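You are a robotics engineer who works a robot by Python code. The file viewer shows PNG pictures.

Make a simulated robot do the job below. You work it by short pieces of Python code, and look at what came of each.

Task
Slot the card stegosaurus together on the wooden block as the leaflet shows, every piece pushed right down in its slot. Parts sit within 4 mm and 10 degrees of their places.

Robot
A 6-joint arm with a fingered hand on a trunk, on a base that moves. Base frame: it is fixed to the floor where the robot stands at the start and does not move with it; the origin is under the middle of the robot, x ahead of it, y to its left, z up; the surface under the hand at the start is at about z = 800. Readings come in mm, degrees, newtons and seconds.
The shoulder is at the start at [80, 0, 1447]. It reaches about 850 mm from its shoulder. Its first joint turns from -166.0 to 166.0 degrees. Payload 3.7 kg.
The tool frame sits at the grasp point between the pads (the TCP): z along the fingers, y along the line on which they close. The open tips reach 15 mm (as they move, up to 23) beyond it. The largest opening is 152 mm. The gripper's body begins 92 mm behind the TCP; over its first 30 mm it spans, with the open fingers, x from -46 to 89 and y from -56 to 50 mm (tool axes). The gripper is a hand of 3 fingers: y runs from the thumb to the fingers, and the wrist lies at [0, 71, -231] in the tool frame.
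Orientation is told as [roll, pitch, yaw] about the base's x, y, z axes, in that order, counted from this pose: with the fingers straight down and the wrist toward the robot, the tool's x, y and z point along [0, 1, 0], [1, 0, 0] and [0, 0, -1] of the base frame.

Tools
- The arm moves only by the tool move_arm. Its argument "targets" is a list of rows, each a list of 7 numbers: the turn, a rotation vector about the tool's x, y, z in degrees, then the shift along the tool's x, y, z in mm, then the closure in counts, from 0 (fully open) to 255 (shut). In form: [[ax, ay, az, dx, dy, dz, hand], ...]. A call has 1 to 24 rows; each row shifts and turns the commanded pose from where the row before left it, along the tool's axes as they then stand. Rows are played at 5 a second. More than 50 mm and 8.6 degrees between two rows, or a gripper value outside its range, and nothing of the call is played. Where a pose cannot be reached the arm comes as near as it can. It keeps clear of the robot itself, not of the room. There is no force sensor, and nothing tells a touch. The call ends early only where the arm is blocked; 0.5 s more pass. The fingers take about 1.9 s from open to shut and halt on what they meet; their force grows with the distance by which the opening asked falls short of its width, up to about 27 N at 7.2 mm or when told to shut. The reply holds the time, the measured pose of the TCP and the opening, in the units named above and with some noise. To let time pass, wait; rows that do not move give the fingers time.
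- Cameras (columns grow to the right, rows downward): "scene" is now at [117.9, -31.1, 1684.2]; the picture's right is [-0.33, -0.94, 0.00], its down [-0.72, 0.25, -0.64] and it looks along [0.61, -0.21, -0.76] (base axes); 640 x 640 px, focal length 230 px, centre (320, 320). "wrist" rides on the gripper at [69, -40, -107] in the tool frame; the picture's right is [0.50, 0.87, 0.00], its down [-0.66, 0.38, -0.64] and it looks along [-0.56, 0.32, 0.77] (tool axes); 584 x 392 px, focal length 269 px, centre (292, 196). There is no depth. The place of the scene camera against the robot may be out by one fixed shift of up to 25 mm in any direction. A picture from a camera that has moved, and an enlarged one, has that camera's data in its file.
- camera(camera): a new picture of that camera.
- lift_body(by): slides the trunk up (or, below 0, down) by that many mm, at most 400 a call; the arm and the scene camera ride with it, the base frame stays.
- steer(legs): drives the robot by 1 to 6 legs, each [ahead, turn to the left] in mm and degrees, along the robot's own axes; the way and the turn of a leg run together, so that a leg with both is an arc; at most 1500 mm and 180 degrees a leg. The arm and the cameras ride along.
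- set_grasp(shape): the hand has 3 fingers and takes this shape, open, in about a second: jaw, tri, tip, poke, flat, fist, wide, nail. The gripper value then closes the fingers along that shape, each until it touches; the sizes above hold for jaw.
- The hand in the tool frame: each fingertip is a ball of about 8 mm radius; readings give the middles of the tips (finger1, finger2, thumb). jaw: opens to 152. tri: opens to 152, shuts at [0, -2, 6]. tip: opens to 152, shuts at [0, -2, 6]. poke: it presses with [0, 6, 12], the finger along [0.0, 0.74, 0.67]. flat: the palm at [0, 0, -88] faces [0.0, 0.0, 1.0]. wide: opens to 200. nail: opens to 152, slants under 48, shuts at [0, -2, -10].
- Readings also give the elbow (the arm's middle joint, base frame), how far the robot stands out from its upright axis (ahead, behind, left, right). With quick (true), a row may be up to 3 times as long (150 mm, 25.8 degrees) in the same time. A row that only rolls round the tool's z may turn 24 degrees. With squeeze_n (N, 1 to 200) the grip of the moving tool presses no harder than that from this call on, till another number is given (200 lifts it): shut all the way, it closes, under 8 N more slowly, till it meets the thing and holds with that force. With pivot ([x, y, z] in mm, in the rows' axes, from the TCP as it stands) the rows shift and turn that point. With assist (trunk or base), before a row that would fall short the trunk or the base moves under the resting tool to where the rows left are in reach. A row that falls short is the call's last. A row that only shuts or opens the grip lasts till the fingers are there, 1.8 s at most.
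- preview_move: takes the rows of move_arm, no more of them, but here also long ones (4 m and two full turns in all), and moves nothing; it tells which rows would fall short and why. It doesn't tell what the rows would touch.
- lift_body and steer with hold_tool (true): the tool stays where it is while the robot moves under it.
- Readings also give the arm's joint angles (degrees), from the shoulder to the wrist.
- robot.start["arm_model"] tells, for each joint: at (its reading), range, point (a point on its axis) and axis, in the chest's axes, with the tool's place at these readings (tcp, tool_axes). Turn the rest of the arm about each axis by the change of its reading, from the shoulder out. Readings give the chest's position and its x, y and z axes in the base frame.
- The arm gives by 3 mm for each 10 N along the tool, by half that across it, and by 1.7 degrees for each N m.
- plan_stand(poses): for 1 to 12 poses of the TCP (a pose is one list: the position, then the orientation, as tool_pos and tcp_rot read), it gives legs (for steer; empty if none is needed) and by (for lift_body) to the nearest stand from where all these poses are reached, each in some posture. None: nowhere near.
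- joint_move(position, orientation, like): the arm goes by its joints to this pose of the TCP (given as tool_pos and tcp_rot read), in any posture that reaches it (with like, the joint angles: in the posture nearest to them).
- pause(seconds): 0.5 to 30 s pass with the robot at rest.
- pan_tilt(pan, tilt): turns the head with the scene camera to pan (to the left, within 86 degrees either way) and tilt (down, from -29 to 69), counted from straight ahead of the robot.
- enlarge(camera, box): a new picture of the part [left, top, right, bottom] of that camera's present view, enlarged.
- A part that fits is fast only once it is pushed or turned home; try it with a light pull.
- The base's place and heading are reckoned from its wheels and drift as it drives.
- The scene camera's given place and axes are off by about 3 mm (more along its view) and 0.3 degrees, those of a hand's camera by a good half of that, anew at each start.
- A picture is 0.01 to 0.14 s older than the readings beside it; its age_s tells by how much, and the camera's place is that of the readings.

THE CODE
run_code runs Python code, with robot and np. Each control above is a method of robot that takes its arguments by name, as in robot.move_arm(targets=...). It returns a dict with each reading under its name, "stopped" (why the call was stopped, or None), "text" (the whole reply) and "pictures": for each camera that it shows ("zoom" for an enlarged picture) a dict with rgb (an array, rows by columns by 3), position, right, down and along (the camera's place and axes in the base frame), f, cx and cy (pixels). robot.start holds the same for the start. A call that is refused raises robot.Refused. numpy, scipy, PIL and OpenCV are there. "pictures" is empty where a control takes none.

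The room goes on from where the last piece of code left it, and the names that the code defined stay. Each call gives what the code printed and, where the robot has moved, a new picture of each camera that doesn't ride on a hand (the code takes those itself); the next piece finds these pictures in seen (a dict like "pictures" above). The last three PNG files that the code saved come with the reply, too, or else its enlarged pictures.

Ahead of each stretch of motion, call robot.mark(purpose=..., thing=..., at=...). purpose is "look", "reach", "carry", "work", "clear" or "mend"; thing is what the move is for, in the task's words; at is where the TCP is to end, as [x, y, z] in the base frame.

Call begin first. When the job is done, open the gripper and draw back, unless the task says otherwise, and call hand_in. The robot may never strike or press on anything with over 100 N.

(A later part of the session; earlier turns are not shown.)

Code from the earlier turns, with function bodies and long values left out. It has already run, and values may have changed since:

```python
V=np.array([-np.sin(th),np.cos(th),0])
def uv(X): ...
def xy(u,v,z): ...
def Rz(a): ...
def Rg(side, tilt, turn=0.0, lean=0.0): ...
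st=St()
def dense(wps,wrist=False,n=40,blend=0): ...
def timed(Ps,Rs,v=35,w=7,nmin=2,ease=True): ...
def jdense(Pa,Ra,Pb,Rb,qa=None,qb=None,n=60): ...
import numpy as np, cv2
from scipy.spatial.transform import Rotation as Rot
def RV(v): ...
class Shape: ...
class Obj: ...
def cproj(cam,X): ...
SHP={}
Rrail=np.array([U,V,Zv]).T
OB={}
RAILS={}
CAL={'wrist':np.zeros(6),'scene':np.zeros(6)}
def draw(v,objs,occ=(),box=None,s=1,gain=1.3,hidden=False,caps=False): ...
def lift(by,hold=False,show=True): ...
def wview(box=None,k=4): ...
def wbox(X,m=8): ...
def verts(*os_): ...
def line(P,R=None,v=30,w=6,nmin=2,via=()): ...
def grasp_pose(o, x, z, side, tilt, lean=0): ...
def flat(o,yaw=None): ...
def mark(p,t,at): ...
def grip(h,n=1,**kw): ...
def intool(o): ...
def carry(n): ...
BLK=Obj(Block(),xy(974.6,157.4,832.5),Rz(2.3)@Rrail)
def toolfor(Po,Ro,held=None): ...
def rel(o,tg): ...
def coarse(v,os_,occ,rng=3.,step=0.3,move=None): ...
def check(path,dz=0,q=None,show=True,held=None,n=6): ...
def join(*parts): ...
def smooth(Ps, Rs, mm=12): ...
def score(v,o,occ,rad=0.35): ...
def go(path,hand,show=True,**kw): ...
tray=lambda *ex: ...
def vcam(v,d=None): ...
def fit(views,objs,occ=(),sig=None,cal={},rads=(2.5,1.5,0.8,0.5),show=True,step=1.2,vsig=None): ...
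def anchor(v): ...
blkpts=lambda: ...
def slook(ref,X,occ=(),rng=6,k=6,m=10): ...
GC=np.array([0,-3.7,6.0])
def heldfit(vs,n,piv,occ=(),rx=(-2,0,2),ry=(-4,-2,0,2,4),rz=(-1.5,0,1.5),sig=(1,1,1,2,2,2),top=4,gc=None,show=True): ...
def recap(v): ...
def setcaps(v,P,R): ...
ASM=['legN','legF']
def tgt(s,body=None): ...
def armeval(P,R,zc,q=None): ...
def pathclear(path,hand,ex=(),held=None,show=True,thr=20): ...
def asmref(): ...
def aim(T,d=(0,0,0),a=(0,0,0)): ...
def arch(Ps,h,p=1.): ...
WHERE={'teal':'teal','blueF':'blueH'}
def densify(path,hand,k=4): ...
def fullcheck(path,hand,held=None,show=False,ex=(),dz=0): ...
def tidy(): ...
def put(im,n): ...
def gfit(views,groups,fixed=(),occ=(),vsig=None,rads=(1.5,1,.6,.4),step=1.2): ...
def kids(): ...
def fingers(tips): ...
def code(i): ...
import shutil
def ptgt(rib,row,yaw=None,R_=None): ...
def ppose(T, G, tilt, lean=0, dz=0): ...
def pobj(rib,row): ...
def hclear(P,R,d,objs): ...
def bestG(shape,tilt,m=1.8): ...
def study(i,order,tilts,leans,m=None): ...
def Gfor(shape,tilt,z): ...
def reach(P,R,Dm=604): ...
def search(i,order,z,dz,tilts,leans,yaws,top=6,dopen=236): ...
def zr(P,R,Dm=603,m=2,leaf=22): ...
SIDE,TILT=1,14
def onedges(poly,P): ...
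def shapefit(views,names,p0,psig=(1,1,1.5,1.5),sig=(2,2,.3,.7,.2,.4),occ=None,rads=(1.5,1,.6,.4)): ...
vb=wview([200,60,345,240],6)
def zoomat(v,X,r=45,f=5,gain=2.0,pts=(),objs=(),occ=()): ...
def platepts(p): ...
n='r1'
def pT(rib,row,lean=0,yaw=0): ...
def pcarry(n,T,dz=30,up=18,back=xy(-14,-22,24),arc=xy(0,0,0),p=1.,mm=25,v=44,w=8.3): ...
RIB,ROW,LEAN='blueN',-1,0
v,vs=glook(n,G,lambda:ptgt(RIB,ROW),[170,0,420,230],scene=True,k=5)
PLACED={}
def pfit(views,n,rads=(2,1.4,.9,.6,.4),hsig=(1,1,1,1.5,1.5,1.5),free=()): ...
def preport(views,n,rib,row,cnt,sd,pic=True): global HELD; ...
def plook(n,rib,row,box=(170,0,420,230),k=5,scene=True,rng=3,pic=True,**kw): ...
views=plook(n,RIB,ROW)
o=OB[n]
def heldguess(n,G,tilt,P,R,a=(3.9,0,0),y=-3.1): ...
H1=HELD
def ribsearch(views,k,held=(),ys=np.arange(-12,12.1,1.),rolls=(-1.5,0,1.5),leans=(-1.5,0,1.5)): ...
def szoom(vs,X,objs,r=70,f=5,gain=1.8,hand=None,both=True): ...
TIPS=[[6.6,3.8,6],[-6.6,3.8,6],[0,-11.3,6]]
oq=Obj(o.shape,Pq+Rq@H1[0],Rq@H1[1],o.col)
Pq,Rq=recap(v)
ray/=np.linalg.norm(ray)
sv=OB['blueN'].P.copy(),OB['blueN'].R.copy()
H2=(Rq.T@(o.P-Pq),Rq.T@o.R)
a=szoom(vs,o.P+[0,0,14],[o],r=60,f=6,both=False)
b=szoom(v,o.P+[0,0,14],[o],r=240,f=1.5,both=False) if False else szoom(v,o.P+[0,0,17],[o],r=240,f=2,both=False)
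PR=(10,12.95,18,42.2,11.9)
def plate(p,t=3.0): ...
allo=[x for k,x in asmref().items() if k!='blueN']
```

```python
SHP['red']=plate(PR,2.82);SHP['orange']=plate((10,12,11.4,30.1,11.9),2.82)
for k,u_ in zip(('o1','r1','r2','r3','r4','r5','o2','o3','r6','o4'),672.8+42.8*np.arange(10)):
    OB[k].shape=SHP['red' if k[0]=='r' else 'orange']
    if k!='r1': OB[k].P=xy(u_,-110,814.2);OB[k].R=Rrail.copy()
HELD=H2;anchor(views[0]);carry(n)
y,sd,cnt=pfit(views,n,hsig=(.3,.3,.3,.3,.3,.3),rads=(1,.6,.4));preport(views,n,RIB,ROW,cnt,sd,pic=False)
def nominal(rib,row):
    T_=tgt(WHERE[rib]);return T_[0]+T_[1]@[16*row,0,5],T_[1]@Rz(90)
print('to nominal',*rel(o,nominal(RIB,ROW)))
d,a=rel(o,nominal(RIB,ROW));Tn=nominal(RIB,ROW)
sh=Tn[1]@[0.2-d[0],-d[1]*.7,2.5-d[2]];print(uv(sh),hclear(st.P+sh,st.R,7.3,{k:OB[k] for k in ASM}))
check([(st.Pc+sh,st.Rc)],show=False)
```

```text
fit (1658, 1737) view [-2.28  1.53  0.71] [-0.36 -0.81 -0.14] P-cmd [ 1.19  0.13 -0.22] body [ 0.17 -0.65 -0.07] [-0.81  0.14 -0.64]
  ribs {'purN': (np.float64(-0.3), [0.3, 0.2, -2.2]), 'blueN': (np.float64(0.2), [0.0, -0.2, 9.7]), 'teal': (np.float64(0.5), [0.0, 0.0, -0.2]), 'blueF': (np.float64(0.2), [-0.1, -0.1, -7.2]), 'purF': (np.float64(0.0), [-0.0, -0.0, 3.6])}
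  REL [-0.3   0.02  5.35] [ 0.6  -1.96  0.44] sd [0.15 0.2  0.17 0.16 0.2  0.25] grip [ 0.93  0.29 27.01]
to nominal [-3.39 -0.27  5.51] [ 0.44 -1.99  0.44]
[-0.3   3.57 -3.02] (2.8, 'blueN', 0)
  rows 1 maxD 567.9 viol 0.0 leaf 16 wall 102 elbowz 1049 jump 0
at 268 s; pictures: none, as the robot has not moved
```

```python
r=go([(st.Pc+sh*.5,st.Rc),(st.Pc+sh,st.Rc)],255)
def plook(n,rib,row,box=(170,0,420,230),k=5,scene=True,rng=3,pic=True,search=False,**kw):
    v=wview(list(box),k);st.P,st.R=v['TP'].copy(),v['TR'].copy();held=[OB[n]] if n else []
    if n: carry(n)
    allo=list(asmref().values());P0=[x.P.copy() for x in allo];d=coarse(v,allo,allo+held,rng,0.4)
    for x,p in zip(allo,P0): x.P=p
    v['e']=np.r_[-d,0,0,0];views=[v]
    if n: OB[n].P=OB[n].P-d
    if scene: views.append(slook({'blk':BLK,'body':OB['body']},blkpts()+list(verts(OB['body'])+[0,0,45])+list(verts(OB['body'])),allo+held,rng=7))
    if search:
        b=OB['body'];gfit(views,[(kids(),b.P.copy(),b.R.copy(),[.7,.5,.1,.5,.15,.35])],fixed=[BLK,OB['legN'],OB['legF']],occ=held,vsig=[[2,2,2,.5,.5,.5],[4,4,3,.3,.3,.5]][:len(views)],rads=(1.5,1,.5))
        if n: anchor(v);carry(n)
        for k_ in ([rib] if search is True else search): ribsearch(views,k_,held)
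    y,sd,cnt=pfit(views,n,**kw);preport(views,n,rib,row,cnt,sd,False)
    if n: print('  to nominal',*rel(OB[n],nominal(rib,row)))
    if pic:
        a=draw(v,held+list(asmref().values()),gain=1.5);put(cv2.resize(a,None,fx=.8,fy=.8,interpolation=cv2.INTER_AREA),'w.png')
        if scene: X=ptgt(rib,row)[0];put(szoom(views[1],X+[0,0,18],held+[OB[k_] for k_ in PLACED if k_ in ASM and np.linalg.norm(OB[k_].P-X)<12],r=75,f=4),'s.png')
    return views
views=plook(n,RIB,ROW,search=True,hsig=(.4,.4,.4,.4,.4,.4))
```

```text
t 268.8 P [951.25 193.49 973.86] P-cmd [ 2.42 -2.08  1.05] rot-cmd [0.38 0.63 0.14] w 1.2 tips [[6.6, 4.0, 5.2], [-6.7, 3.4, 6.2], [-0.3, -10.8, 7.9]] q [-12.4, 54.9, 0.0, 53.5, 5.7, -61.0, -162.7] chest [ 242.17  -14.37 1305.7 ]
scene shift at objects [-1.05  3.63  0.89]
fit (1593, 1660) view [-2.24  2.35 -0.11] [-0.38 -0.68 -0.21] P-cmd [ 1.58 -0.03 -0.23] body [ 0.22 -0.43 -0.08] [-0.66  0.17 -0.78]
  ribs {'purN': (np.float64(-0.4), [0.3, 0.2, -2.0]), 'blueN': (np.float64(0.3), [0.6, -0.0, 1.1]), 'teal': (np.float64(0.4), [0.1, 0.0, -0.2]), 'blueF': (np.float64(0.2), [-0.1, -0.1, -7.3]), 'purF': (np.float64(0.0), [-0.0, -0.0, 3.6])}
  REL [ 0.18 -0.07  2.36] [ 0.55 -1.45  0.77] sd [0.16 0.23 0.18 0.18 0.22 0.32] grip [ 1.16  0.31 26.84]
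  to nominal [-0.32 -0.39  2.63] [ 0.52 -2.03  0.78]
at 269 s; pictures: scene, w.png, s.png
```

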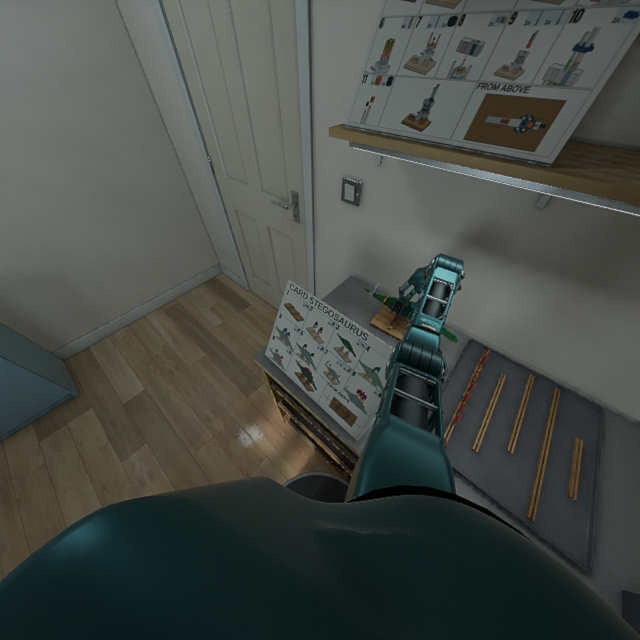

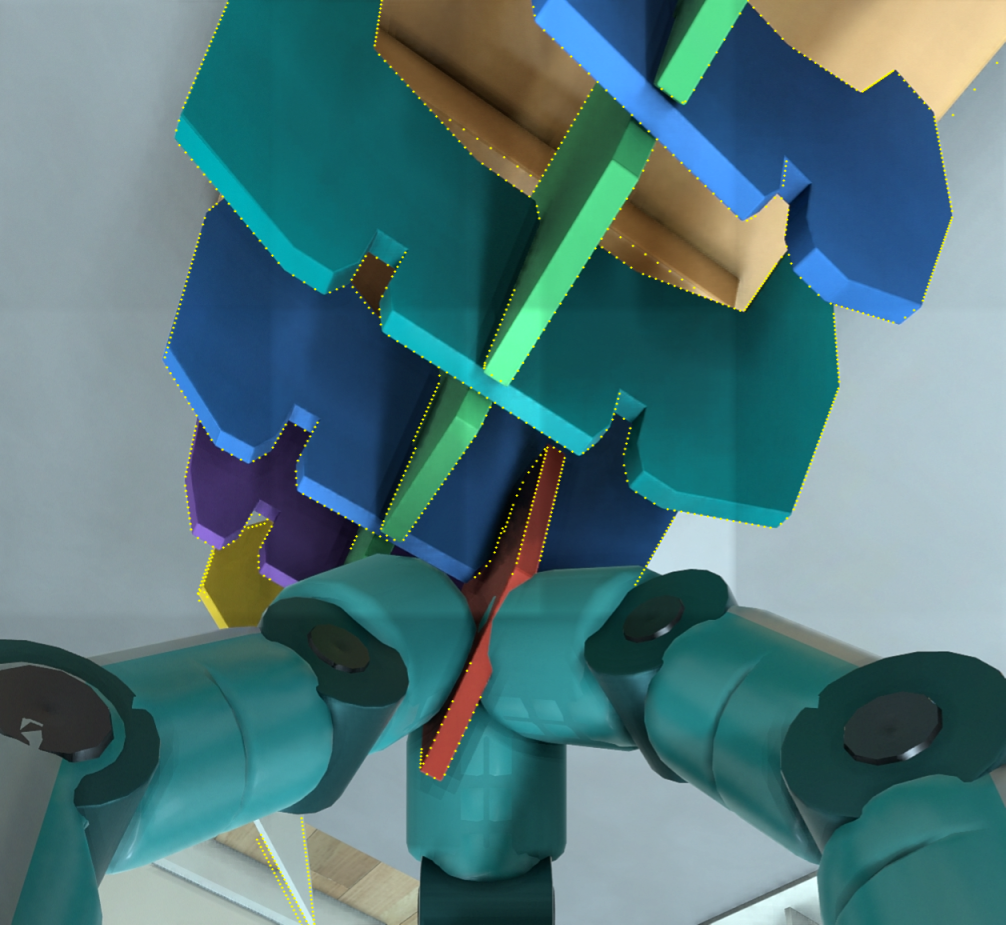

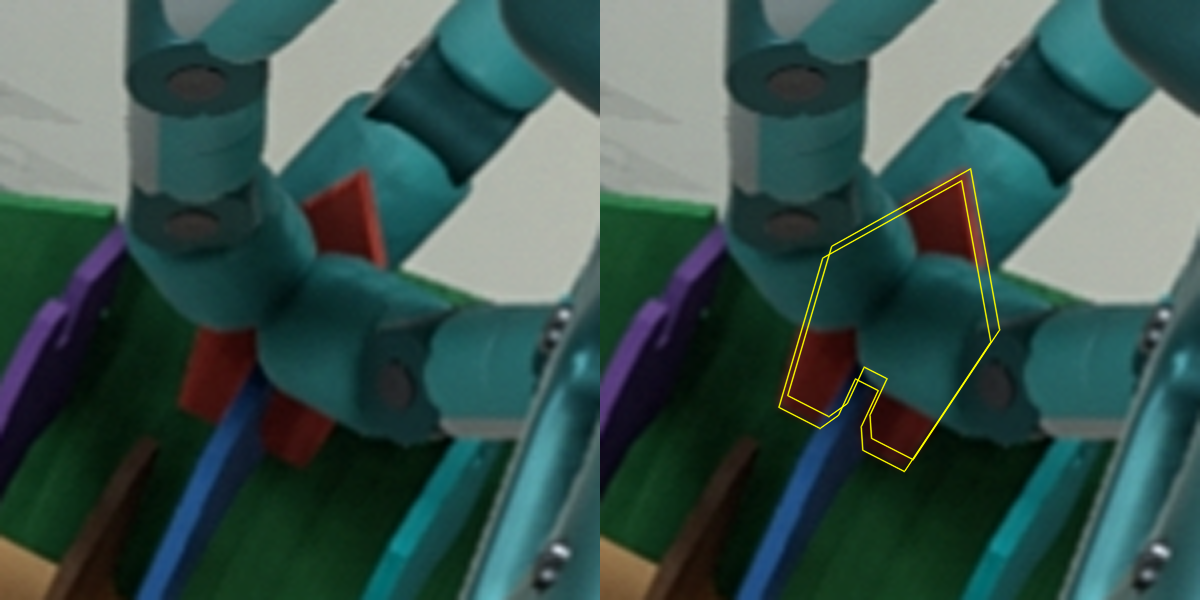

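```python
def released(n,rib,row,zs=np.arange(0,13,1.5),box=(170,0,420,230),scene=True):
    o=OB[n];views=plook(None,rib,row,box=box,pic=False,scene=scene);allo=list(asmref().values());T_=ptgt(rib,row);c=[]
    for z in zs:
        for y in (-6,-3,0,3,6):
            for l in (-3,0,3):
                for p_ in (-2.5,0,2.5): o.P,o.R=aim(T_,(0,0,z),(l,p_,y));c.append((sum(score(w_,o,allo,0.6) for w_ in views),z,y,l,p_))
    c.sort(reverse=True);out=[]
    for s,z,y,l,p_ in c[:4]:
        o.P,o.R=aim(T_,(0,0,z),(l,p_,y));fit(views,{n:o},allo,{'*':[.5,.5,1.5,3,3,3]},rads=(1.2,.8,.5,.4),show=False);out.append((sum(score(w_,o,allo) for w_ in views),o.P.copy(),o.R.copy()))
    out.sort(key=lambda x:-x[0]);o.P,o.R=out[0][1:];PLACED[n]=(rib,row)
    if n not in ASM: ASM.append(n)
    print('scores',[round(x[0],1) for x in out],n,'REL',*rel(o,T_),'to nominal',*rel(o,nominal(rib,row)))
    a=draw(views[0],list(asmref().values()),gain=1.5);put(cv2.resize(a,None,fx=.8,fy=.8,interpolation=cv2.INTER_AREA),'w.png')
    if scene: put(szoom(views[1],T_[0]+[0,0,18],[o],r=75,f=4),'s.png')
    return views
mark('clear','red plate',st.Pc+[0,0,45]);r=grip(230)
views=released(n,RIB,ROW)
```

```text
t 269.9 P [951.32 193.53 973.69] P-cmd [ 2.5  -2.03  0.88] rot-cmd [0.39 0.65 0.14] w 16.1 tips [[13.8, 8.0, 6.4], [-14.1, 7.6, 5.8], [-0.2, -16.6, 5.6]] q [-12.5, 54.8, 0.0, 53.6, 5.7, -61.0, -162.7] chest [ 242.05  -14.3  1305.7 ]
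scene shift at objects [-1.29  3.6   0.92]
fit (1481, 1534) view [-2.15  2.53  0.03] [-0.45 -0.67 -0.17] P-cmd [ 1.6  -0.05 -0.27] body [ 0.26 -0.46 -0.1 ] [-0.69  0.22 -0.78]
  ribs {'purN': (np.float64(-0.4), [0.3, 0.1, -1.9]), 'blueN': (np.float64(0.3), [0.4, -0.5, -1.2]), 'teal': (np.float64(0.4), [0.0, 0.0, -0.2]), 'blueF': (np.float64(0.2), [-0.1, -0.1, -7.2]), 'purF': (np.float64(0.0), [-0.0, -0.0, 3.6])}
scores [10.1, 10.1, 10.1, 10.1] r1 REL [-0.17  0.03  0.21] [ 0.28 -0.18  1.25] to nominal [ 0.   -0.15  0.39] [-0.19 -0.62  1.26]
at 270 s; pictures: scene, w.png, s.png
```

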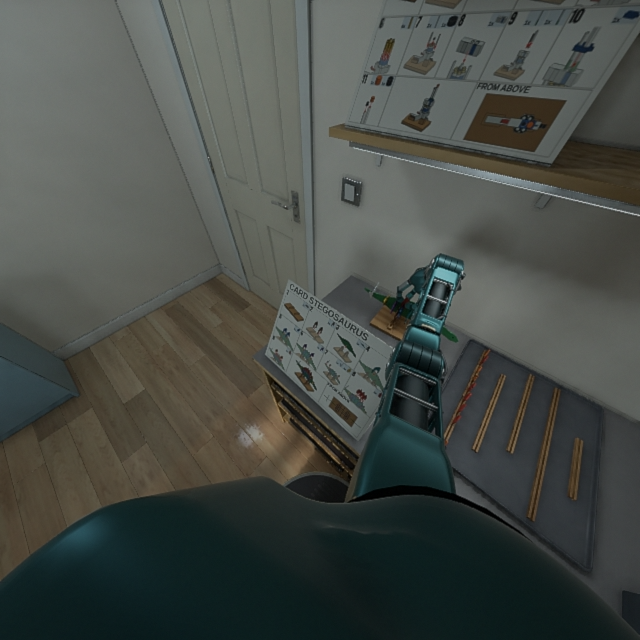

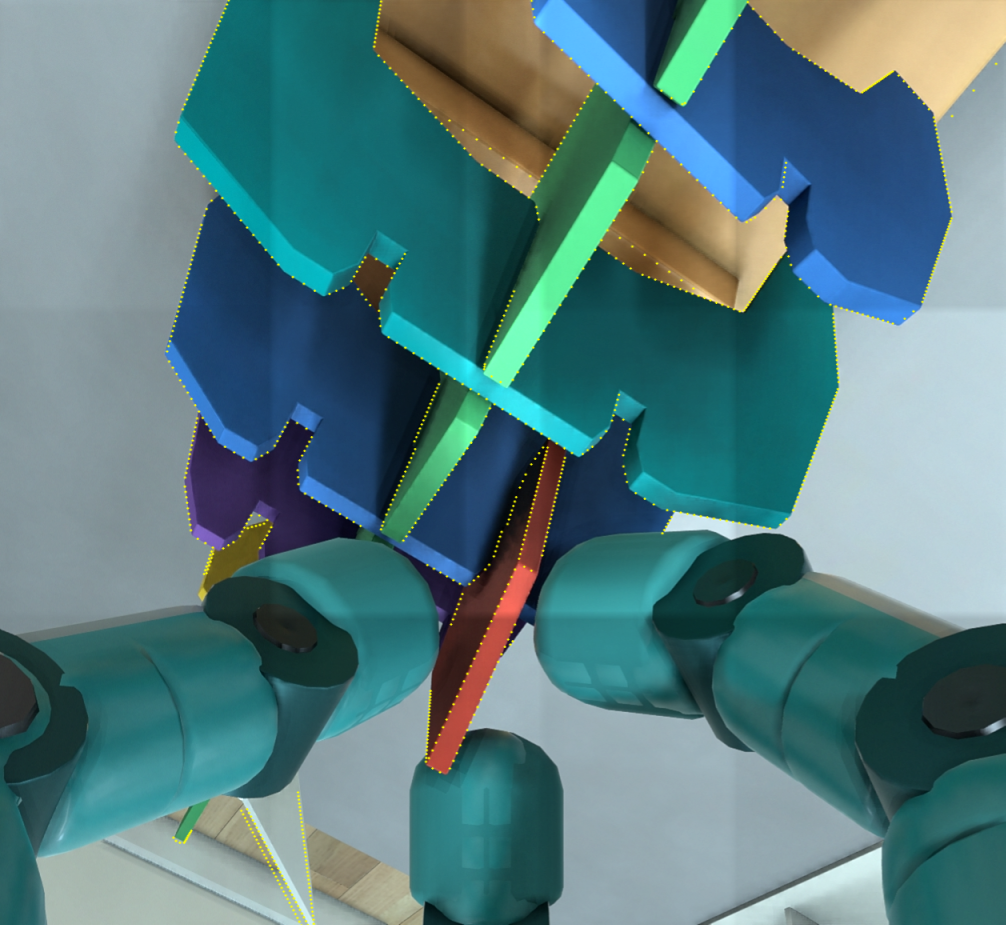

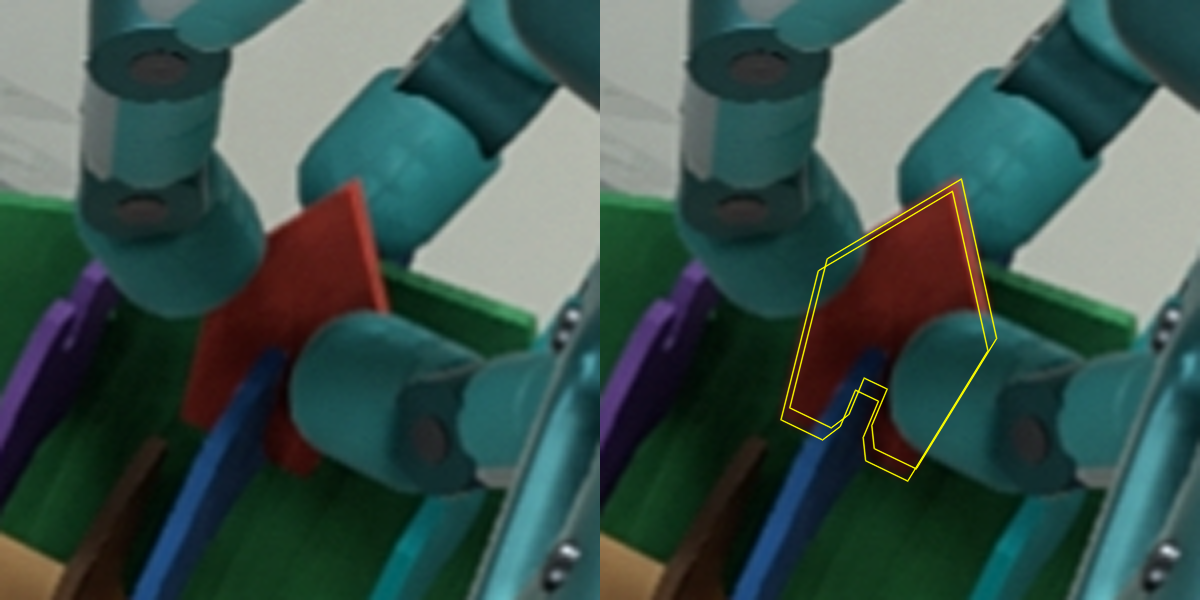

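```python
def tidyp():
    rels={p:rel(OB[p],ptgt(*q)) for p,q in PLACED.items() if p in ASM};tidy()
    for p,(d,a) in rels.items(): OB[p].P,OB[p].R=aim(ptgt(*PLACED[p]),np.r_[np.clip(d[:2],-.3,.3),0],[np.clip(a[0],-3,3),np.clip(a[1],-3,3),a[2]])
def pleave(Ph,Rh,up=34,arc=xy(28,-25,55),p=1.,h0=226,h1=205,side=1.0,out=xy(-6,-14,18),v=44,w=8.3,mm=22,dz=0):
    P0=st.Pc+[0,0,dz];yh=st.Rc[:,1]*[1,1,0];P1=P0+[0,0,up]+yh*side;P2=P1+out;Pe=Ph+[0,0,22]
    Pj,Rj=jdense(P2,st.Rc,Pe,Rh)
    Ps,Rs=smooth(*join(dense([(P0,st.Rc),(P0+[0,0,up*.3]+yh*side,st.Rc),(P1,st.Rc),(P2,st.Rc)]),(arch(Pj,arc,p),Rj),dense([(Pe,Rh),(Ph,Rh)])),mm=mm)
    path=timed(Ps,Rs,v=v,w=w);return path,[h0 if np.linalg.norm(P-P0)<up+14 else h1 for P,R in path]
def truecheck(path,hs,held=None,dz=0):
    rep,_=check(path,show=False,dz=dz,held=(HELD[0],HELD[1],OB[held].shape) if held else None)
    p,h=densify(path,hs);off=st.P-st.Pc;N=len(p)
    b,bh=pathclear([(P+off*max(0,1-3*i/N),R) for i,(P,R) in enumerate(p)],h,held=held);return rep,b,bh
tidyp()
n='r4';o=OB[n];TILT=14;RIB,ROW='blueN',1;m_,x_=Gfor(SHP['red'],TILT,28.5);G=(x_,28.5)
Pg,Rg_=grasp_pose(flat(o),*G,1,TILT);Ph=Pg+xy(-3,0,36)
path,hs=pleave(Ph,Rg_);rep,b,bh=truecheck(path,hs);print(np.round(rep[:,5]),hs,[uv(p[0]).round().tolist() for p in path])
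print([(l,zr(*ppose(ptgt(RIB,ROW),G,TILT,l,dz))) for l in (3,4,5) for dz in (3,30)])
```

```text
rows 15 maxD 564.2 viol 0.0 leaf 20 wall 93 elbowz 951 jump 6
  hand {'r1': (1.9, 0, 0), 'teal': (7.0, 0, 0), 'body': (7.0, 0, 60), 'blueN': (10.2, 0, 60), 'r4': (19.2, 59, 60)} | piece 
[20. 25. 26. 29. 34. 38. 42. 47. 48. 50. 51. 53. 54. 55. 55.] [226, 226, 205, 205, 205, 205, 205, 205, 205, 205, 205, 205, 205, 205, 205] [[948.0, 196.0, 987.0], [945.0, 187.0, 1015.0], [944.0, 151.0, 1025.0], [945.0, 118.0, 1024.0], [944.0, 86.0, 1022.0], [941.0, 57.0, 1018.0], [936.0, 29.0, 1011.0], [927.0, 5.0, 1001.0], [917.0, -18.0, 988.0], [904.0, -39.0, 973.0], [888.0, -59.0, 956.0], [871.0, -77.0, 937.0], [852.0, -95.0, 919.0], [839.0, -106.0, 899.0], [838.0, -106.0, 885.0]]
[(3, (1240, 1295, 9, 67)), (3, (1220, 1325, 9, 95)), (4, (1255, 1315, 9, 75)), (4, (1240, 1345, 9, 104)), (5, (1265, 1330, 9, 78)), (5, (1255, 1360, 9, 107))]
at 270 s; pictures: none, as the robot has not moved
```

```python
def railsee(n,k=6):
    """fit the wanted plate with its visible neighbours; they share the rail's line and height"""
    o=OB[n];v=wview(wbox(verts(o),14),k);occ=tray();coarse(v,[o],occ,4,0.4)
    fit([v],{n:o},occ,{'*':[2.5,2.5,2.5,1,.2,.5]},rads=(1.5,1,.5,.3),show=True)
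    st.P,st.R=v['TP'].copy(),v['TR'].copy();g=o.R.T@(st.P+st.R@GC-o.P);print('grip point',g,'P-cmd',uv(st.P-st.Pc))
    put(draw(v,[o],[x for x in occ if x not in RAILS.values()],gain=1.6),'w.png');return g
mark('reach','red plate',Pg)
r=go(path,hs)
g=railsee(n)
```

```text
t 273.3 P [ 836.81 -109.18  885.07] P-cmd [-1.49 -2.88  0.55] rot-cmd [0.21 0.49 0.16] w 30.0 tips [[20.0, 12.3, 5.5], [-20.2, 11.1, 6.0], [0.4, -23.3, 6.1]] q [4.6, 31.6, 0.0, 82.8, -39.2, -96.3, -99.5] chest [ 242.19  -14.47 1305.7 ]
r4 [ 844.55 -109.83  814.23] rot [-0.01  0.05 -0.17] sd [0.54 0.22 0.69 0.11 0.18 0.21] [(0, 138, 142)]
grip point [-6.39 -3.06 64.98] P-cmd [-1.49 -2.88  0.55]
at 273 s; pictures: scene, w.png
```

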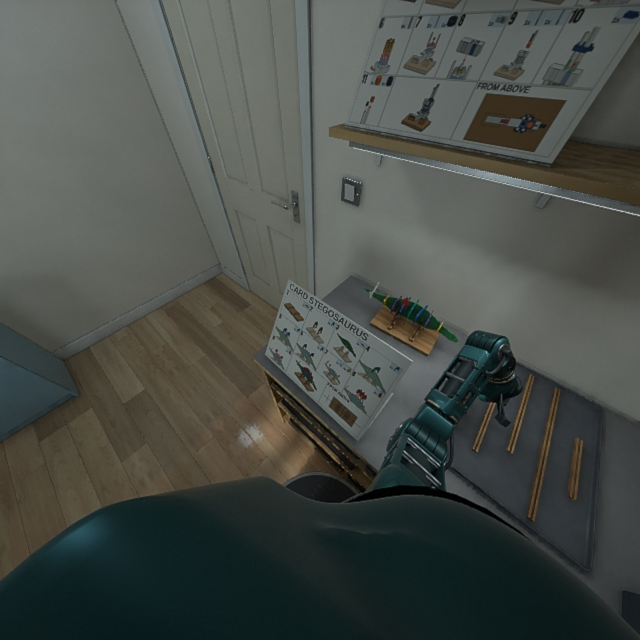

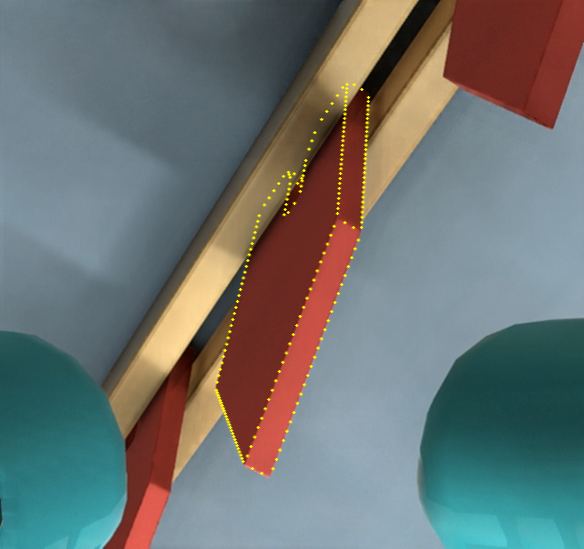

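```python
def pgrab(n,G,tilt,h=205,K=0.9,dy=0.3,lean=0,v=14):
    o=OB[n];off=K*(st.P-st.Pc);Pg,R=grasp_pose(flat(o,0),*G,1,tilt,lean);Pg=Pg+V*dy;Pt=Pg-off
    path=line(Pt,R,v=v,via=[(Pt+(st.Pc-Pt)*[0,0,.7],R)]);rep,_=check(path,show=False);assert rep[:,4].max()==0 and rep[:,3].max()<605
    b,_=pathclear([(P+off,R_) for P,R_ in path],h);assert all(c[0]>1.5 for c in b.values())
    r=go(path,h,show=False);assert r is not None
    return railsee(n)
g=pgrab(n,G,TILT)
ok=abs(g[0]-G[0])<1.3 and abs(g[2]-G[1])<1.5 and abs(g[1])<1.5;print(ok)
if ok:
    shutil.copy('w.png','w0.png');grip(255,squeeze_n=7)
```

```text
rows 5 maxD 521.3 viol 0.0 leaf 52 wall 220 elbowz 947 jump 2
  hand {'r3': (7.3, 4, 0), 'r4': (7.5, 4, 0), 'r5': (10.7, 4, 30)} | piece 
r4 [ 845.66 -108.89  813.79] rot [ 0.01  0.09 -0.2 ] sd [0.52 0.21 0.53 0.11 0.19 0.21] [(0, 134, 144)]
grip point [ 0.26  0.22 29.41] P-cmd [ 1.36 -1.77  1.  ]
False
at 275 s; pictures: scene, w.png
```

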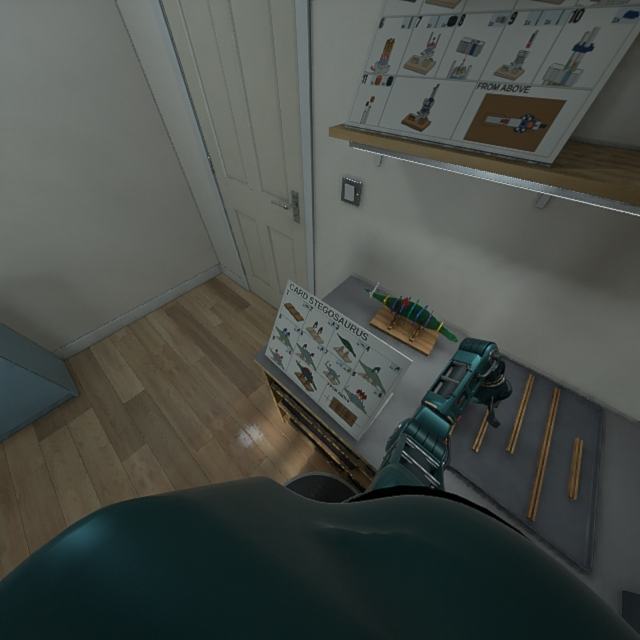

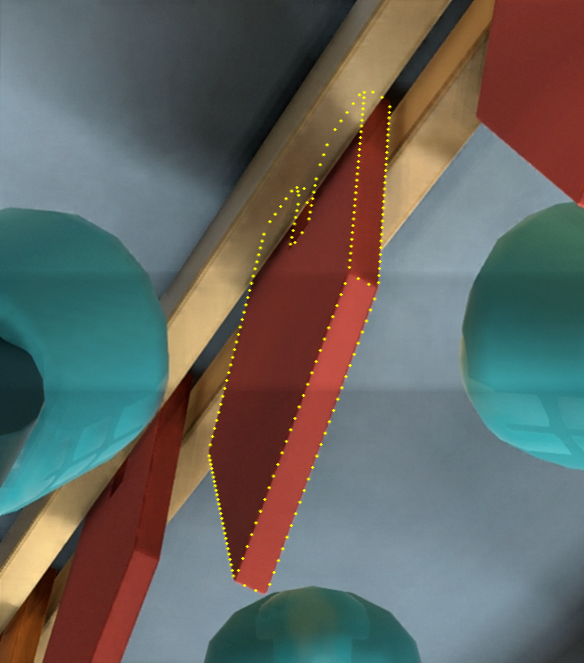

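```python
def pclose(n,g,tilt,sq=7):
    global HELD
    o=OB[n];P0,R0=o.P.copy(),o.R.copy();grip(255,squeeze_n=sq)
    v=wview(wbox(verts(o),14),6);st.P,st.R=v['TP'].copy(),v['TR'].copy();o.P=st.P+st.R@[0,-3.6,6]-o.R@[g[0],0,g[-1]]
    heldfit([v],n,(g[0],g[-1]),occ=tray(n),rx=(-2,0,2),ry=(0,),rz=(-2,0,2),sig=(.5,.7,.5,1.5,.4,2),top=3,gc=(0,-3.6,6));HELD=intool(o)
    g=o.R.T@(st.P+st.R@GC-o.P);print('grip point',g,np.degrees(Rot.from_matrix(Rrail.T@o.R).as_rotvec()))
    put(draw(v,[o],[],gain=1.6),'w.png');return (g[0],g[2])
r=go([(st.Pc+xy(-1.6,0,-.3),st.Rc)],205,show=False)
g=railsee(n)
G=pclose(n,g,TILT)
```

```text
r4 [ 845.37 -109.13  814.42] rot [-0.11  0.11 -0.23] sd [0.52 0.2  0.52 0.11 0.19 0.21] [(0, 135, 143)]
grip point [-1.18  0.43 29.07] P-cmd [ 1.23 -1.72  1.57]
t 276.4 P [ 842.94 -105.04  849.43] P-cmd [ 1.35 -1.81  1.67] rot-cmd [0.16 0.43 0.19] w 3.9 tips [[7.5, 3.1, 5.9], [-7.8, 3.8, 5.9], [-1.1, -11.7, 6.0]] q [4.1, 31.0, 0.0, 76.0, -39.0, -90.8, -94.6] chest [ 242.17  -14.37 1305.6 ]
scores [4.74, 4.74, 4.73] grip in tool [-0.34 -3.63  5.84] turned [ 0.14 -0.02 -0.12]
grip point [-1.47 -0.07 28.83] [ 0.03  0.09 -0.35]
at 276 s; pictures: scene, w.png
```

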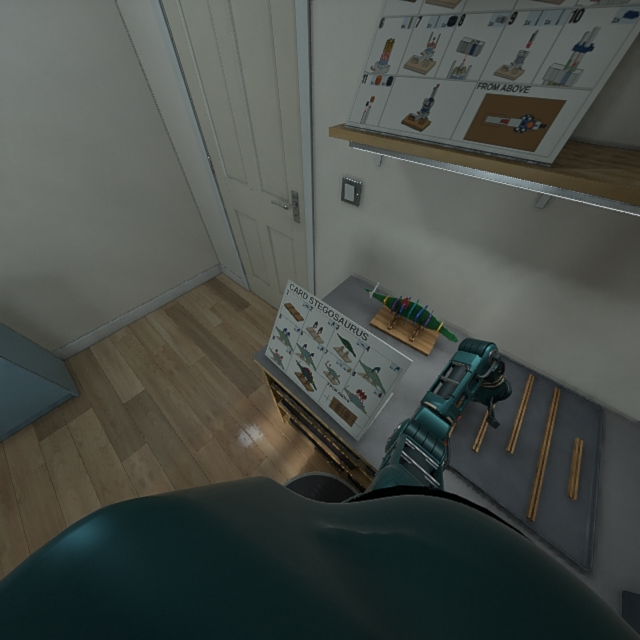

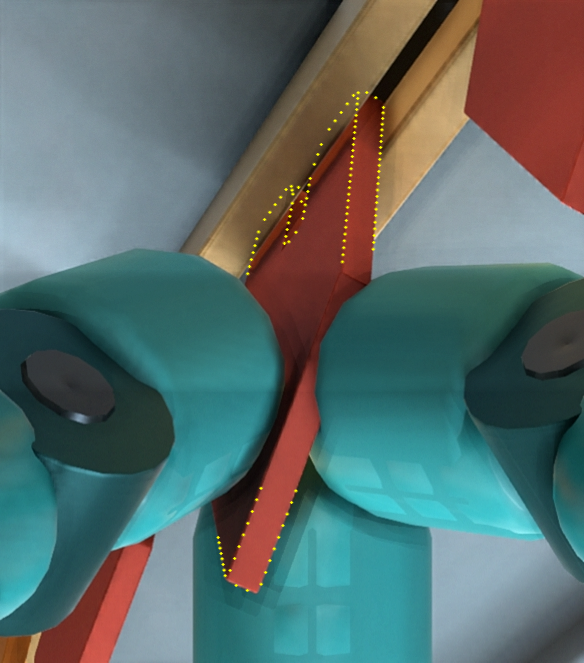

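```python
def prelean(n,G,a=3.6):
    global HELD
    o=OB[n];c=o.P+o.R@[G[0],0,G[1]];R=o.R@RV([a,0,0]);HELD=(st.R.T@(c-R@[G[0],0,G[1]]-st.P),st.R.T@R)
prelean(n,G)
T=pT(RIB,ROW,0.5)
for arc,back in ((xy(20,-20,60),xy(-2,-20,24)),(xy(20,-10,75),xy(-2,-20,24))):
    path=pcarry(n,T,arc=arc,back=back);rep,b,bh=fullcheck(path,255,held=n);print(np.round(rep[:,5]),np.round(rep[-1]),[uv(p[0]).round().tolist() for p in path])
```

```text
rows 15 maxD 598.5 viol 0.0 leaf 46 wall 69 elbowz 948 jump 7
  hand {'r3': (13.3, 0, 9), 'r5': (18.0, 0, 30), 'r1': (18.9, 59, 0)} | piece {'blueN': (6.9, 59), 'body': (13.8, 59), 'teal': (15.4, 57), 'r5': (15.8, 0), 'r3': (16.9, 0)}
[53. 52. 49. 47. 46. 46. 48. 47. 50. 53. 56. 59. 62. 66. 72.] [ 982.  195. 1003.  598.    0.   72.   69. 1122.  -13.   67.   33.    3.  -54. -164.] [[842.0, -103.0, 862.0], [847.0, -99.0, 891.0], [867.0, -82.0, 912.0], [886.0, -64.0, 931.0], [903.0, -46.0, 950.0], [919.0, -27.0, 968.0], [933.0, -6.0, 984.0], [946.0, 17.0, 998.0], [956.0, 41.0, 1008.0], [964.0, 67.0, 1016.0], [971.0, 96.0, 1021.0], [976.0, 127.0, 1024.0], [979.0, 160.0, 1026.0], [981.0, 186.0, 1014.0], [982.0, 195.0, 1003.0]]
  rows 15 maxD 598.5 viol 0.0 leaf 43 wall 69 elbowz 948 jump 7
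  hand {'r3': (13.3, 0, 9), 'r5': (18.0, 0, 30), 'r1': (18.9, 59, 0)} | piece {'blueN': (6.9, 59), 'body': (13.8, 59), 'teal': (15.4, 57), 'r5': (15.8, 0), 'r3': (16.9, 0)}
[53. 52. 47. 45. 43. 44. 45. 46. 51. 56. 60. 62. 63. 66. 72.] [ 982.  195. 1003.  598.    0.   72.   69. 1122.  -13.   67.   33.    3.  -54. -164.] [[842.0, -103.0, 862.0], [847.0, -99.0, 891.0], [867.0, -80.0, 915.0], [886.0, -60.0, 938.0], [903.0, -40.0, 960.0], [919.0, -19.0, 981.0], [933.0, 3.0, 998.0], [945.0, 26.0, 1012.0], [956.0, 50.0, 1023.0], [964.0, 76.0, 1029.0], [971.0, 102.0, 1031.0], [976.0, 131.0, 1030.0], [979.0, 161.0, 1028.0], [981.0, 186.0, 1014.0], [982.0, 195.0, 1003.0]]
at 276 s; pictures: none, as the robot has not moved
```

```python
RAY=(np.array([69,-40,-107.])-GC)/np.linalg.norm(np.array([69,-40,-107.])-GC)
def heldsearch(views,n,G,leans=(-4,-2,0,2,4),yaws=(-2,0,2),rays=(-3,-1.5,0,1.5,3)):
    global HELD
    o=OB[n];allo=list(asmref().values());pv=np.array([G[0],0,G[1]]);c0=o.P+o.R@pv;R0=o.R.copy();c=[];ray=st.R@RAY
    for a in leans:
        for y in yaws: o.R=R0@RV([a,0,y]);o.P=c0-o.R@pv;c.append((score(views[0],o,allo,0.8),a,y))
    c.sort(reverse=True);res=[]
    for s,a,y in c[:2]:
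        for t in (rays if len(views)>1 else (0,)):
            o.R=R0@RV([a,0,y]);o.P=c0-o.R@pv+ray*t
            fit(views,{n:o},allo,{'*':[1.2,1.2,1.2,2,1.2,2]},rads=(1.2,.8,.5,.4),show=False);res.append((sum(score(w_,o,allo) for w_ in views),o.P.copy(),o.R.copy()))
    res.sort(key=lambda x:-x[0]);o.P,o.R=res[0][1:];HELD=intool(o);g=o.R.T@(st.P+st.R@GC-o.P)
    print('held scores',[round(x[0],1) for x in res[:6]],'grip',g,'turned',np.degrees(Rot.from_matrix((st.R@Rg(1,TILT).T@Rrail).T@o.R).as_rotvec()));return (g[0],g[2])
def phover(n,G,rib,row,box=(150,0,440,250),k=5,**kw):
    carry(n);H=HELD;views=plook(n,rib,row,box=box,k=k,pic=False,hsig=(.01,)*6)
    G=heldsearch(views,n,G,**kw)
    y,sd,cnt=pfit(views,n,hsig=(.7,.7,.7,.7,.7,.7),rads=(.8,.5));preport(views,n,rib,row,cnt,sd,False)
    a=draw(views[0],[OB[n]]+list(asmref().values()),gain=1.5);put(cv2.resize(a,None,fx=.7,fy=.7,interpolation=cv2.INTER_AREA),'w.png')
    put(szoom(views[1],OB[n].P+[0,0,10],[OB[n]],r=75,f=4),'s.png');return views,G
path=pcarry(n,T,arc=xy(20,-20,60),back=xy(-2,-20,24))
mark('carry','red plate',toolfor(*T)[0]+[0,0,3])
r=go(path,255)
views,G=phover(n,G,RIB,ROW)
```

```text
t 280.0 P [ 982.91  191.38 1003.86] P-cmd [ 0.82 -3.78  1.09] rot-cmd [ 0.21  0.66 -0.05] w 4.5 tips [[7.0, 3.8, 6.0], [-7.5, 3.6, 4.1], [0.3, -11.3, 6.0]] q [-12.8, 68.4, 0.0, 31.2, 3.5, -53.7, -165.1] chest [ 241.9   -14.53 1305.7 ]
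scene shift at objects [-2.35  3.11  2.25]
fit (1332, 1437) view [0.64 3.54 0.09] [-0.48  0.13  0.25] P-cmd [ 0.87 -1.14  0.51] body [ 0.27 -0.25  0.08] [ 0.21  0.1  -0.58]
  ribs {'purN': (np.float64(-0.1), [0.2, 0.3, -3.0]), 'blueN': (np.float64(0.1), [-0.1, -0.4, -1.1]), 'teal': (np.float64(0.1), [-0.3, -0.1, -0.0]), 'blueF': (np.float64(0.1), [-0.3, -0.0, -7.1]), 'purF': (np.float64(-0.0), [-0.2, 0.0, 3.6])}
  REL [-2.76 -0.05 31.81] [-0.54 -0.59 -0.25] sd [0.01 0.01 0.01 0.01 0.01 0.01] grip [-0.17 -0.1  27.66]
  to nominal [-2.89  0.04 32.  ] [-0.98 -0.5  -0.25]
held scores [11.1, 11.1, 11.1, 11.1, 11.1, 11.1] grip [ 0.01  0.4  26.76] turned [ 0.37 -2.31  1.49]
fit (1461, 1529) view [-2.72  2.78  0.49] [-0.38 -0.56 -0.04] P-cmd [-0.95 -1.56  0.61] body [0.08 0.31 0.08] [-0.47  0.04 -0.87]
  ribs {'purN': (np.float64(-0.1), [0.3, 0.3, -2.9]), 'blueN': (np.float64(0.1), [-0.1, -0.5, -1.1]), 'teal': (np.float64(0.0), [-0.3, -0.1, -0.0]), 'blueF': (np.float64(0.1), [-0.3, 0.0, -7.1]), 'purF': (np.float64(-0.0), [-0.2, 0.0, 3.6])}
  REL [-2.38 -1.98 33.1 ] [-3.3  -2.46  2.04] sd [0.22 0.25 0.23 0.14 0.23 0.28] grip [ 0.37  0.53 26.39]
at 280 s; pictures: scene, w.png, s.png
```

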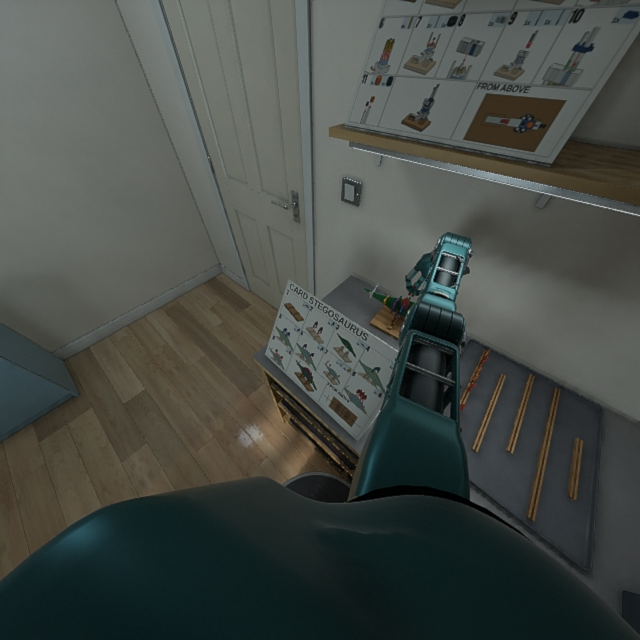

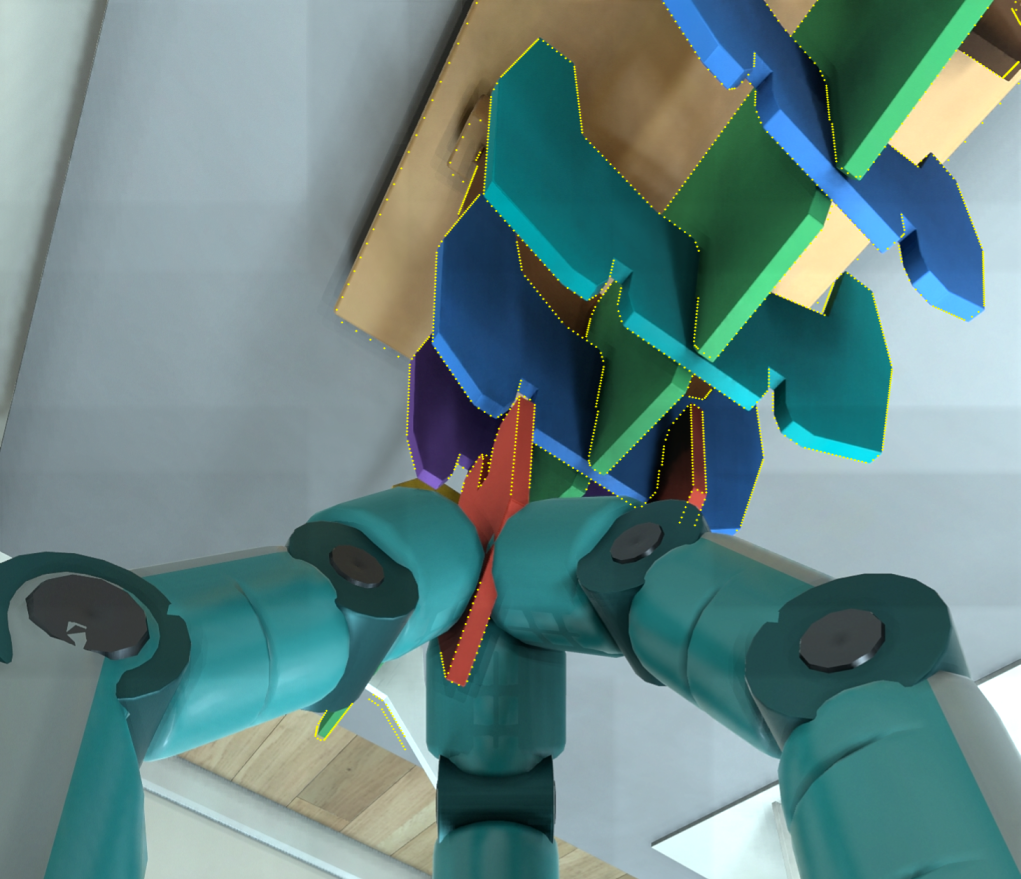

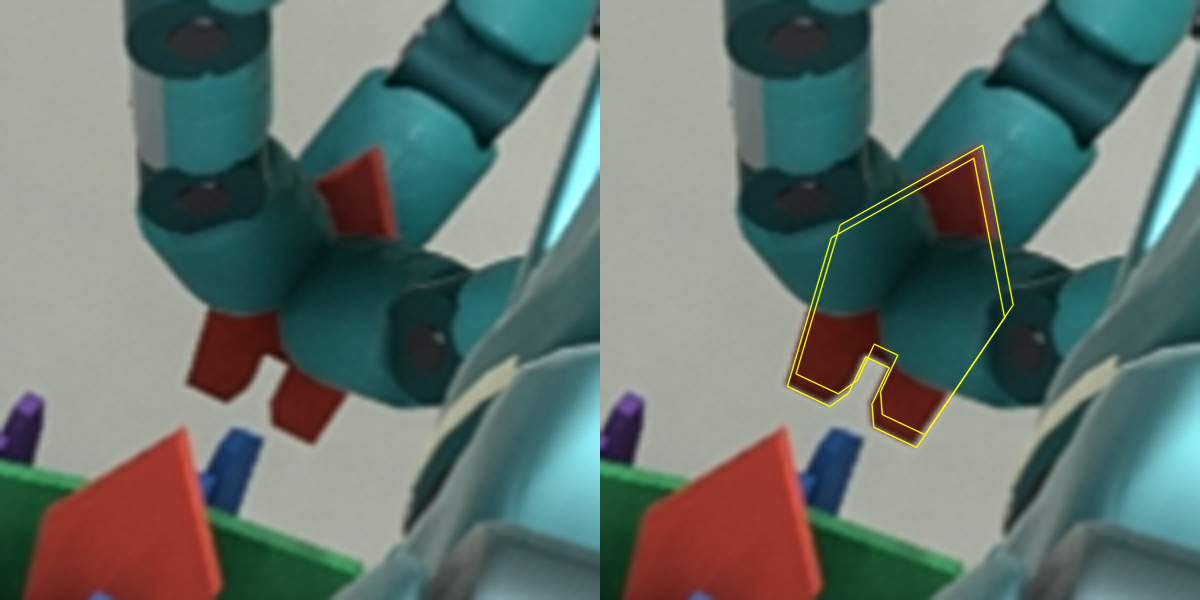

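```python
def ptarget(rib,row,dz,a=(0,0,0),d=(0,0),piv=None):
    """plate pose dz above its seat, turned by a about the point where it meets the slot"""
    T_=ptgt(rib,row);return T_[0]+T_[1]@[d[0],d[1],dz],T_[1]@RV(a)
def pmove(n,Tp,trunk=0.,rows=None,play_=True,leaf=14):
    """bring the held plate to pose Tp; the last 'trunk' mm of the way down are left to the trunk"""
    global HELD
    HELD=intool(OB[n]);Pt,Rt=toolfor(*Tp);dP=Pt+[0,0,trunk]-st.P;dR=Rt@st.R.T
    P1,R1=st.Pc+dP,dR@st.Rc;dz=dP[2]
    if abs(dz)<4.5: path=[(P1,R1)]
    else:
        m=rows or max(2,int(np.ceil(abs(dz)/5)));Tm=Tp[0]+Tp[1][:,2]*0;path=[(P1+[0,0,-dz*(1-s)],R1) for s in np.r_[min(.15,1/abs(dz)),np.arange(1,m+1)/m]]
    rep,_=check(path,show=False);e=armeval(Pt,Rt,st.chest[2]-trunk);objs={k:OB[k] for k in ASM}
    print('  shift',uv(dP),'turn',round(np.degrees(Rot.from_matrix(dR).magnitude()),1),'end: D %.0f margin %.1f leaf %.0f'%e[:3],'hand',hclear(Pt,Rt,7.3,objs))
    if not play_: return
    assert rep[:,5].min()>leaf and rep[:,4].max()==0 and rep[:,3].max()<605 and e[2]>leaf
    if np.linalg.norm(dP)>0.35 or np.degrees(Rot.from_matrix(dR).magnitude())>0.7: assert go(path,st.hand,show=not trunk) is not None
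    if trunk: lift(-trunk)
    carry(n)
A=(-2.6,-1.2,0.5)
pmove(n,ptarget(RIB,ROW,15.5,A),trunk=15,play_=False);pmove(n,ptarget(RIB,ROW,3,A),trunk=27.5,play_=False)
```

```text
rows 1 maxD 601.0 viol 0.0 leaf 79 wall 70 elbowz 1130 jump 0
  shift [-1.46  3.14 -2.52] turn 2.1 end: D 600 margin 10.5 leaf 63 hand (10.0, 'r1', 1)
  rows 1 maxD 601.2 viol 0.0 leaf 80 wall 70 elbowz 1131 jump 0
  shift [-1.25  3.13 -2.51] turn 2.1 end: D 600 margin 10.5 leaf 52 hand (-0.6, 'body', 0)
at 280 s; pictures: none, as the robot has not moved
```

```python
pmove(n,ptarget(RIB,ROW,15.5,A),trunk=15)
views=plook(n,RIB,ROW,hsig=(.6,.6,.6,.5,.5,.5))
```

```text
rows 1 maxD 601.0 viol 0.0 leaf 79 wall 70 elbowz 1130 jump 0
  shift [-1.46  3.14 -2.52] turn 2.1 end: D 600 margin 10.5 leaf 63 hand (10.0, 'r1', 1)
t 281.6 P [980.79 196.12 985.81] P-cmd [ 0.16 -2.17  0.55] rot-cmd [0.37 0.54 0.04] w 4.0 tips [[7.0, 3.8, 6.0], [-6.8, 4.1, 5.9], [0.3, -11.3, 6.0]] q [-13.8, 69.5, 0.0, 28.3, 0.5, -52.4, -162.2] chest [ 242.04  -13.79 1291.2 ]
scene shift at objects [-0.27  3.99 -0.45]
fit (1184, 1275) view [-1.54  1.88  0.34] [ 0.01 -0.54  0.04] P-cmd [-0.6  -0.3   0.57] body [0.55 0.88 0.05] [ 0.2  -0.16 -0.72]
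  ribs {'purN': (np.float64(-0.1), [0.4, 0.2, -2.7]), 'blueN': (np.float64(0.0), [-0.0, 0.1, -0.5]), 'teal': (np.float64(0.0), [-0.2, -0.1, -0.0]), 'blueF': (np.float64(0.1), [-0.2, -0.1, -7.1]), 'purF': (np.float64(-0.0), [-0.2, 0.0, 3.6])}
  REL [ 0.27  0.14 16.25] [-3.41 -1.18  0.34] sd [0.39 0.32 0.42 0.17 0.32 0.27] grip [ 0.94  0.68 25.88]
  to nominal [ 0.4  -0.22 16.27] [-3.34 -1.13  0.34]
at 282 s; pictures: scene, w.png, s.png
```

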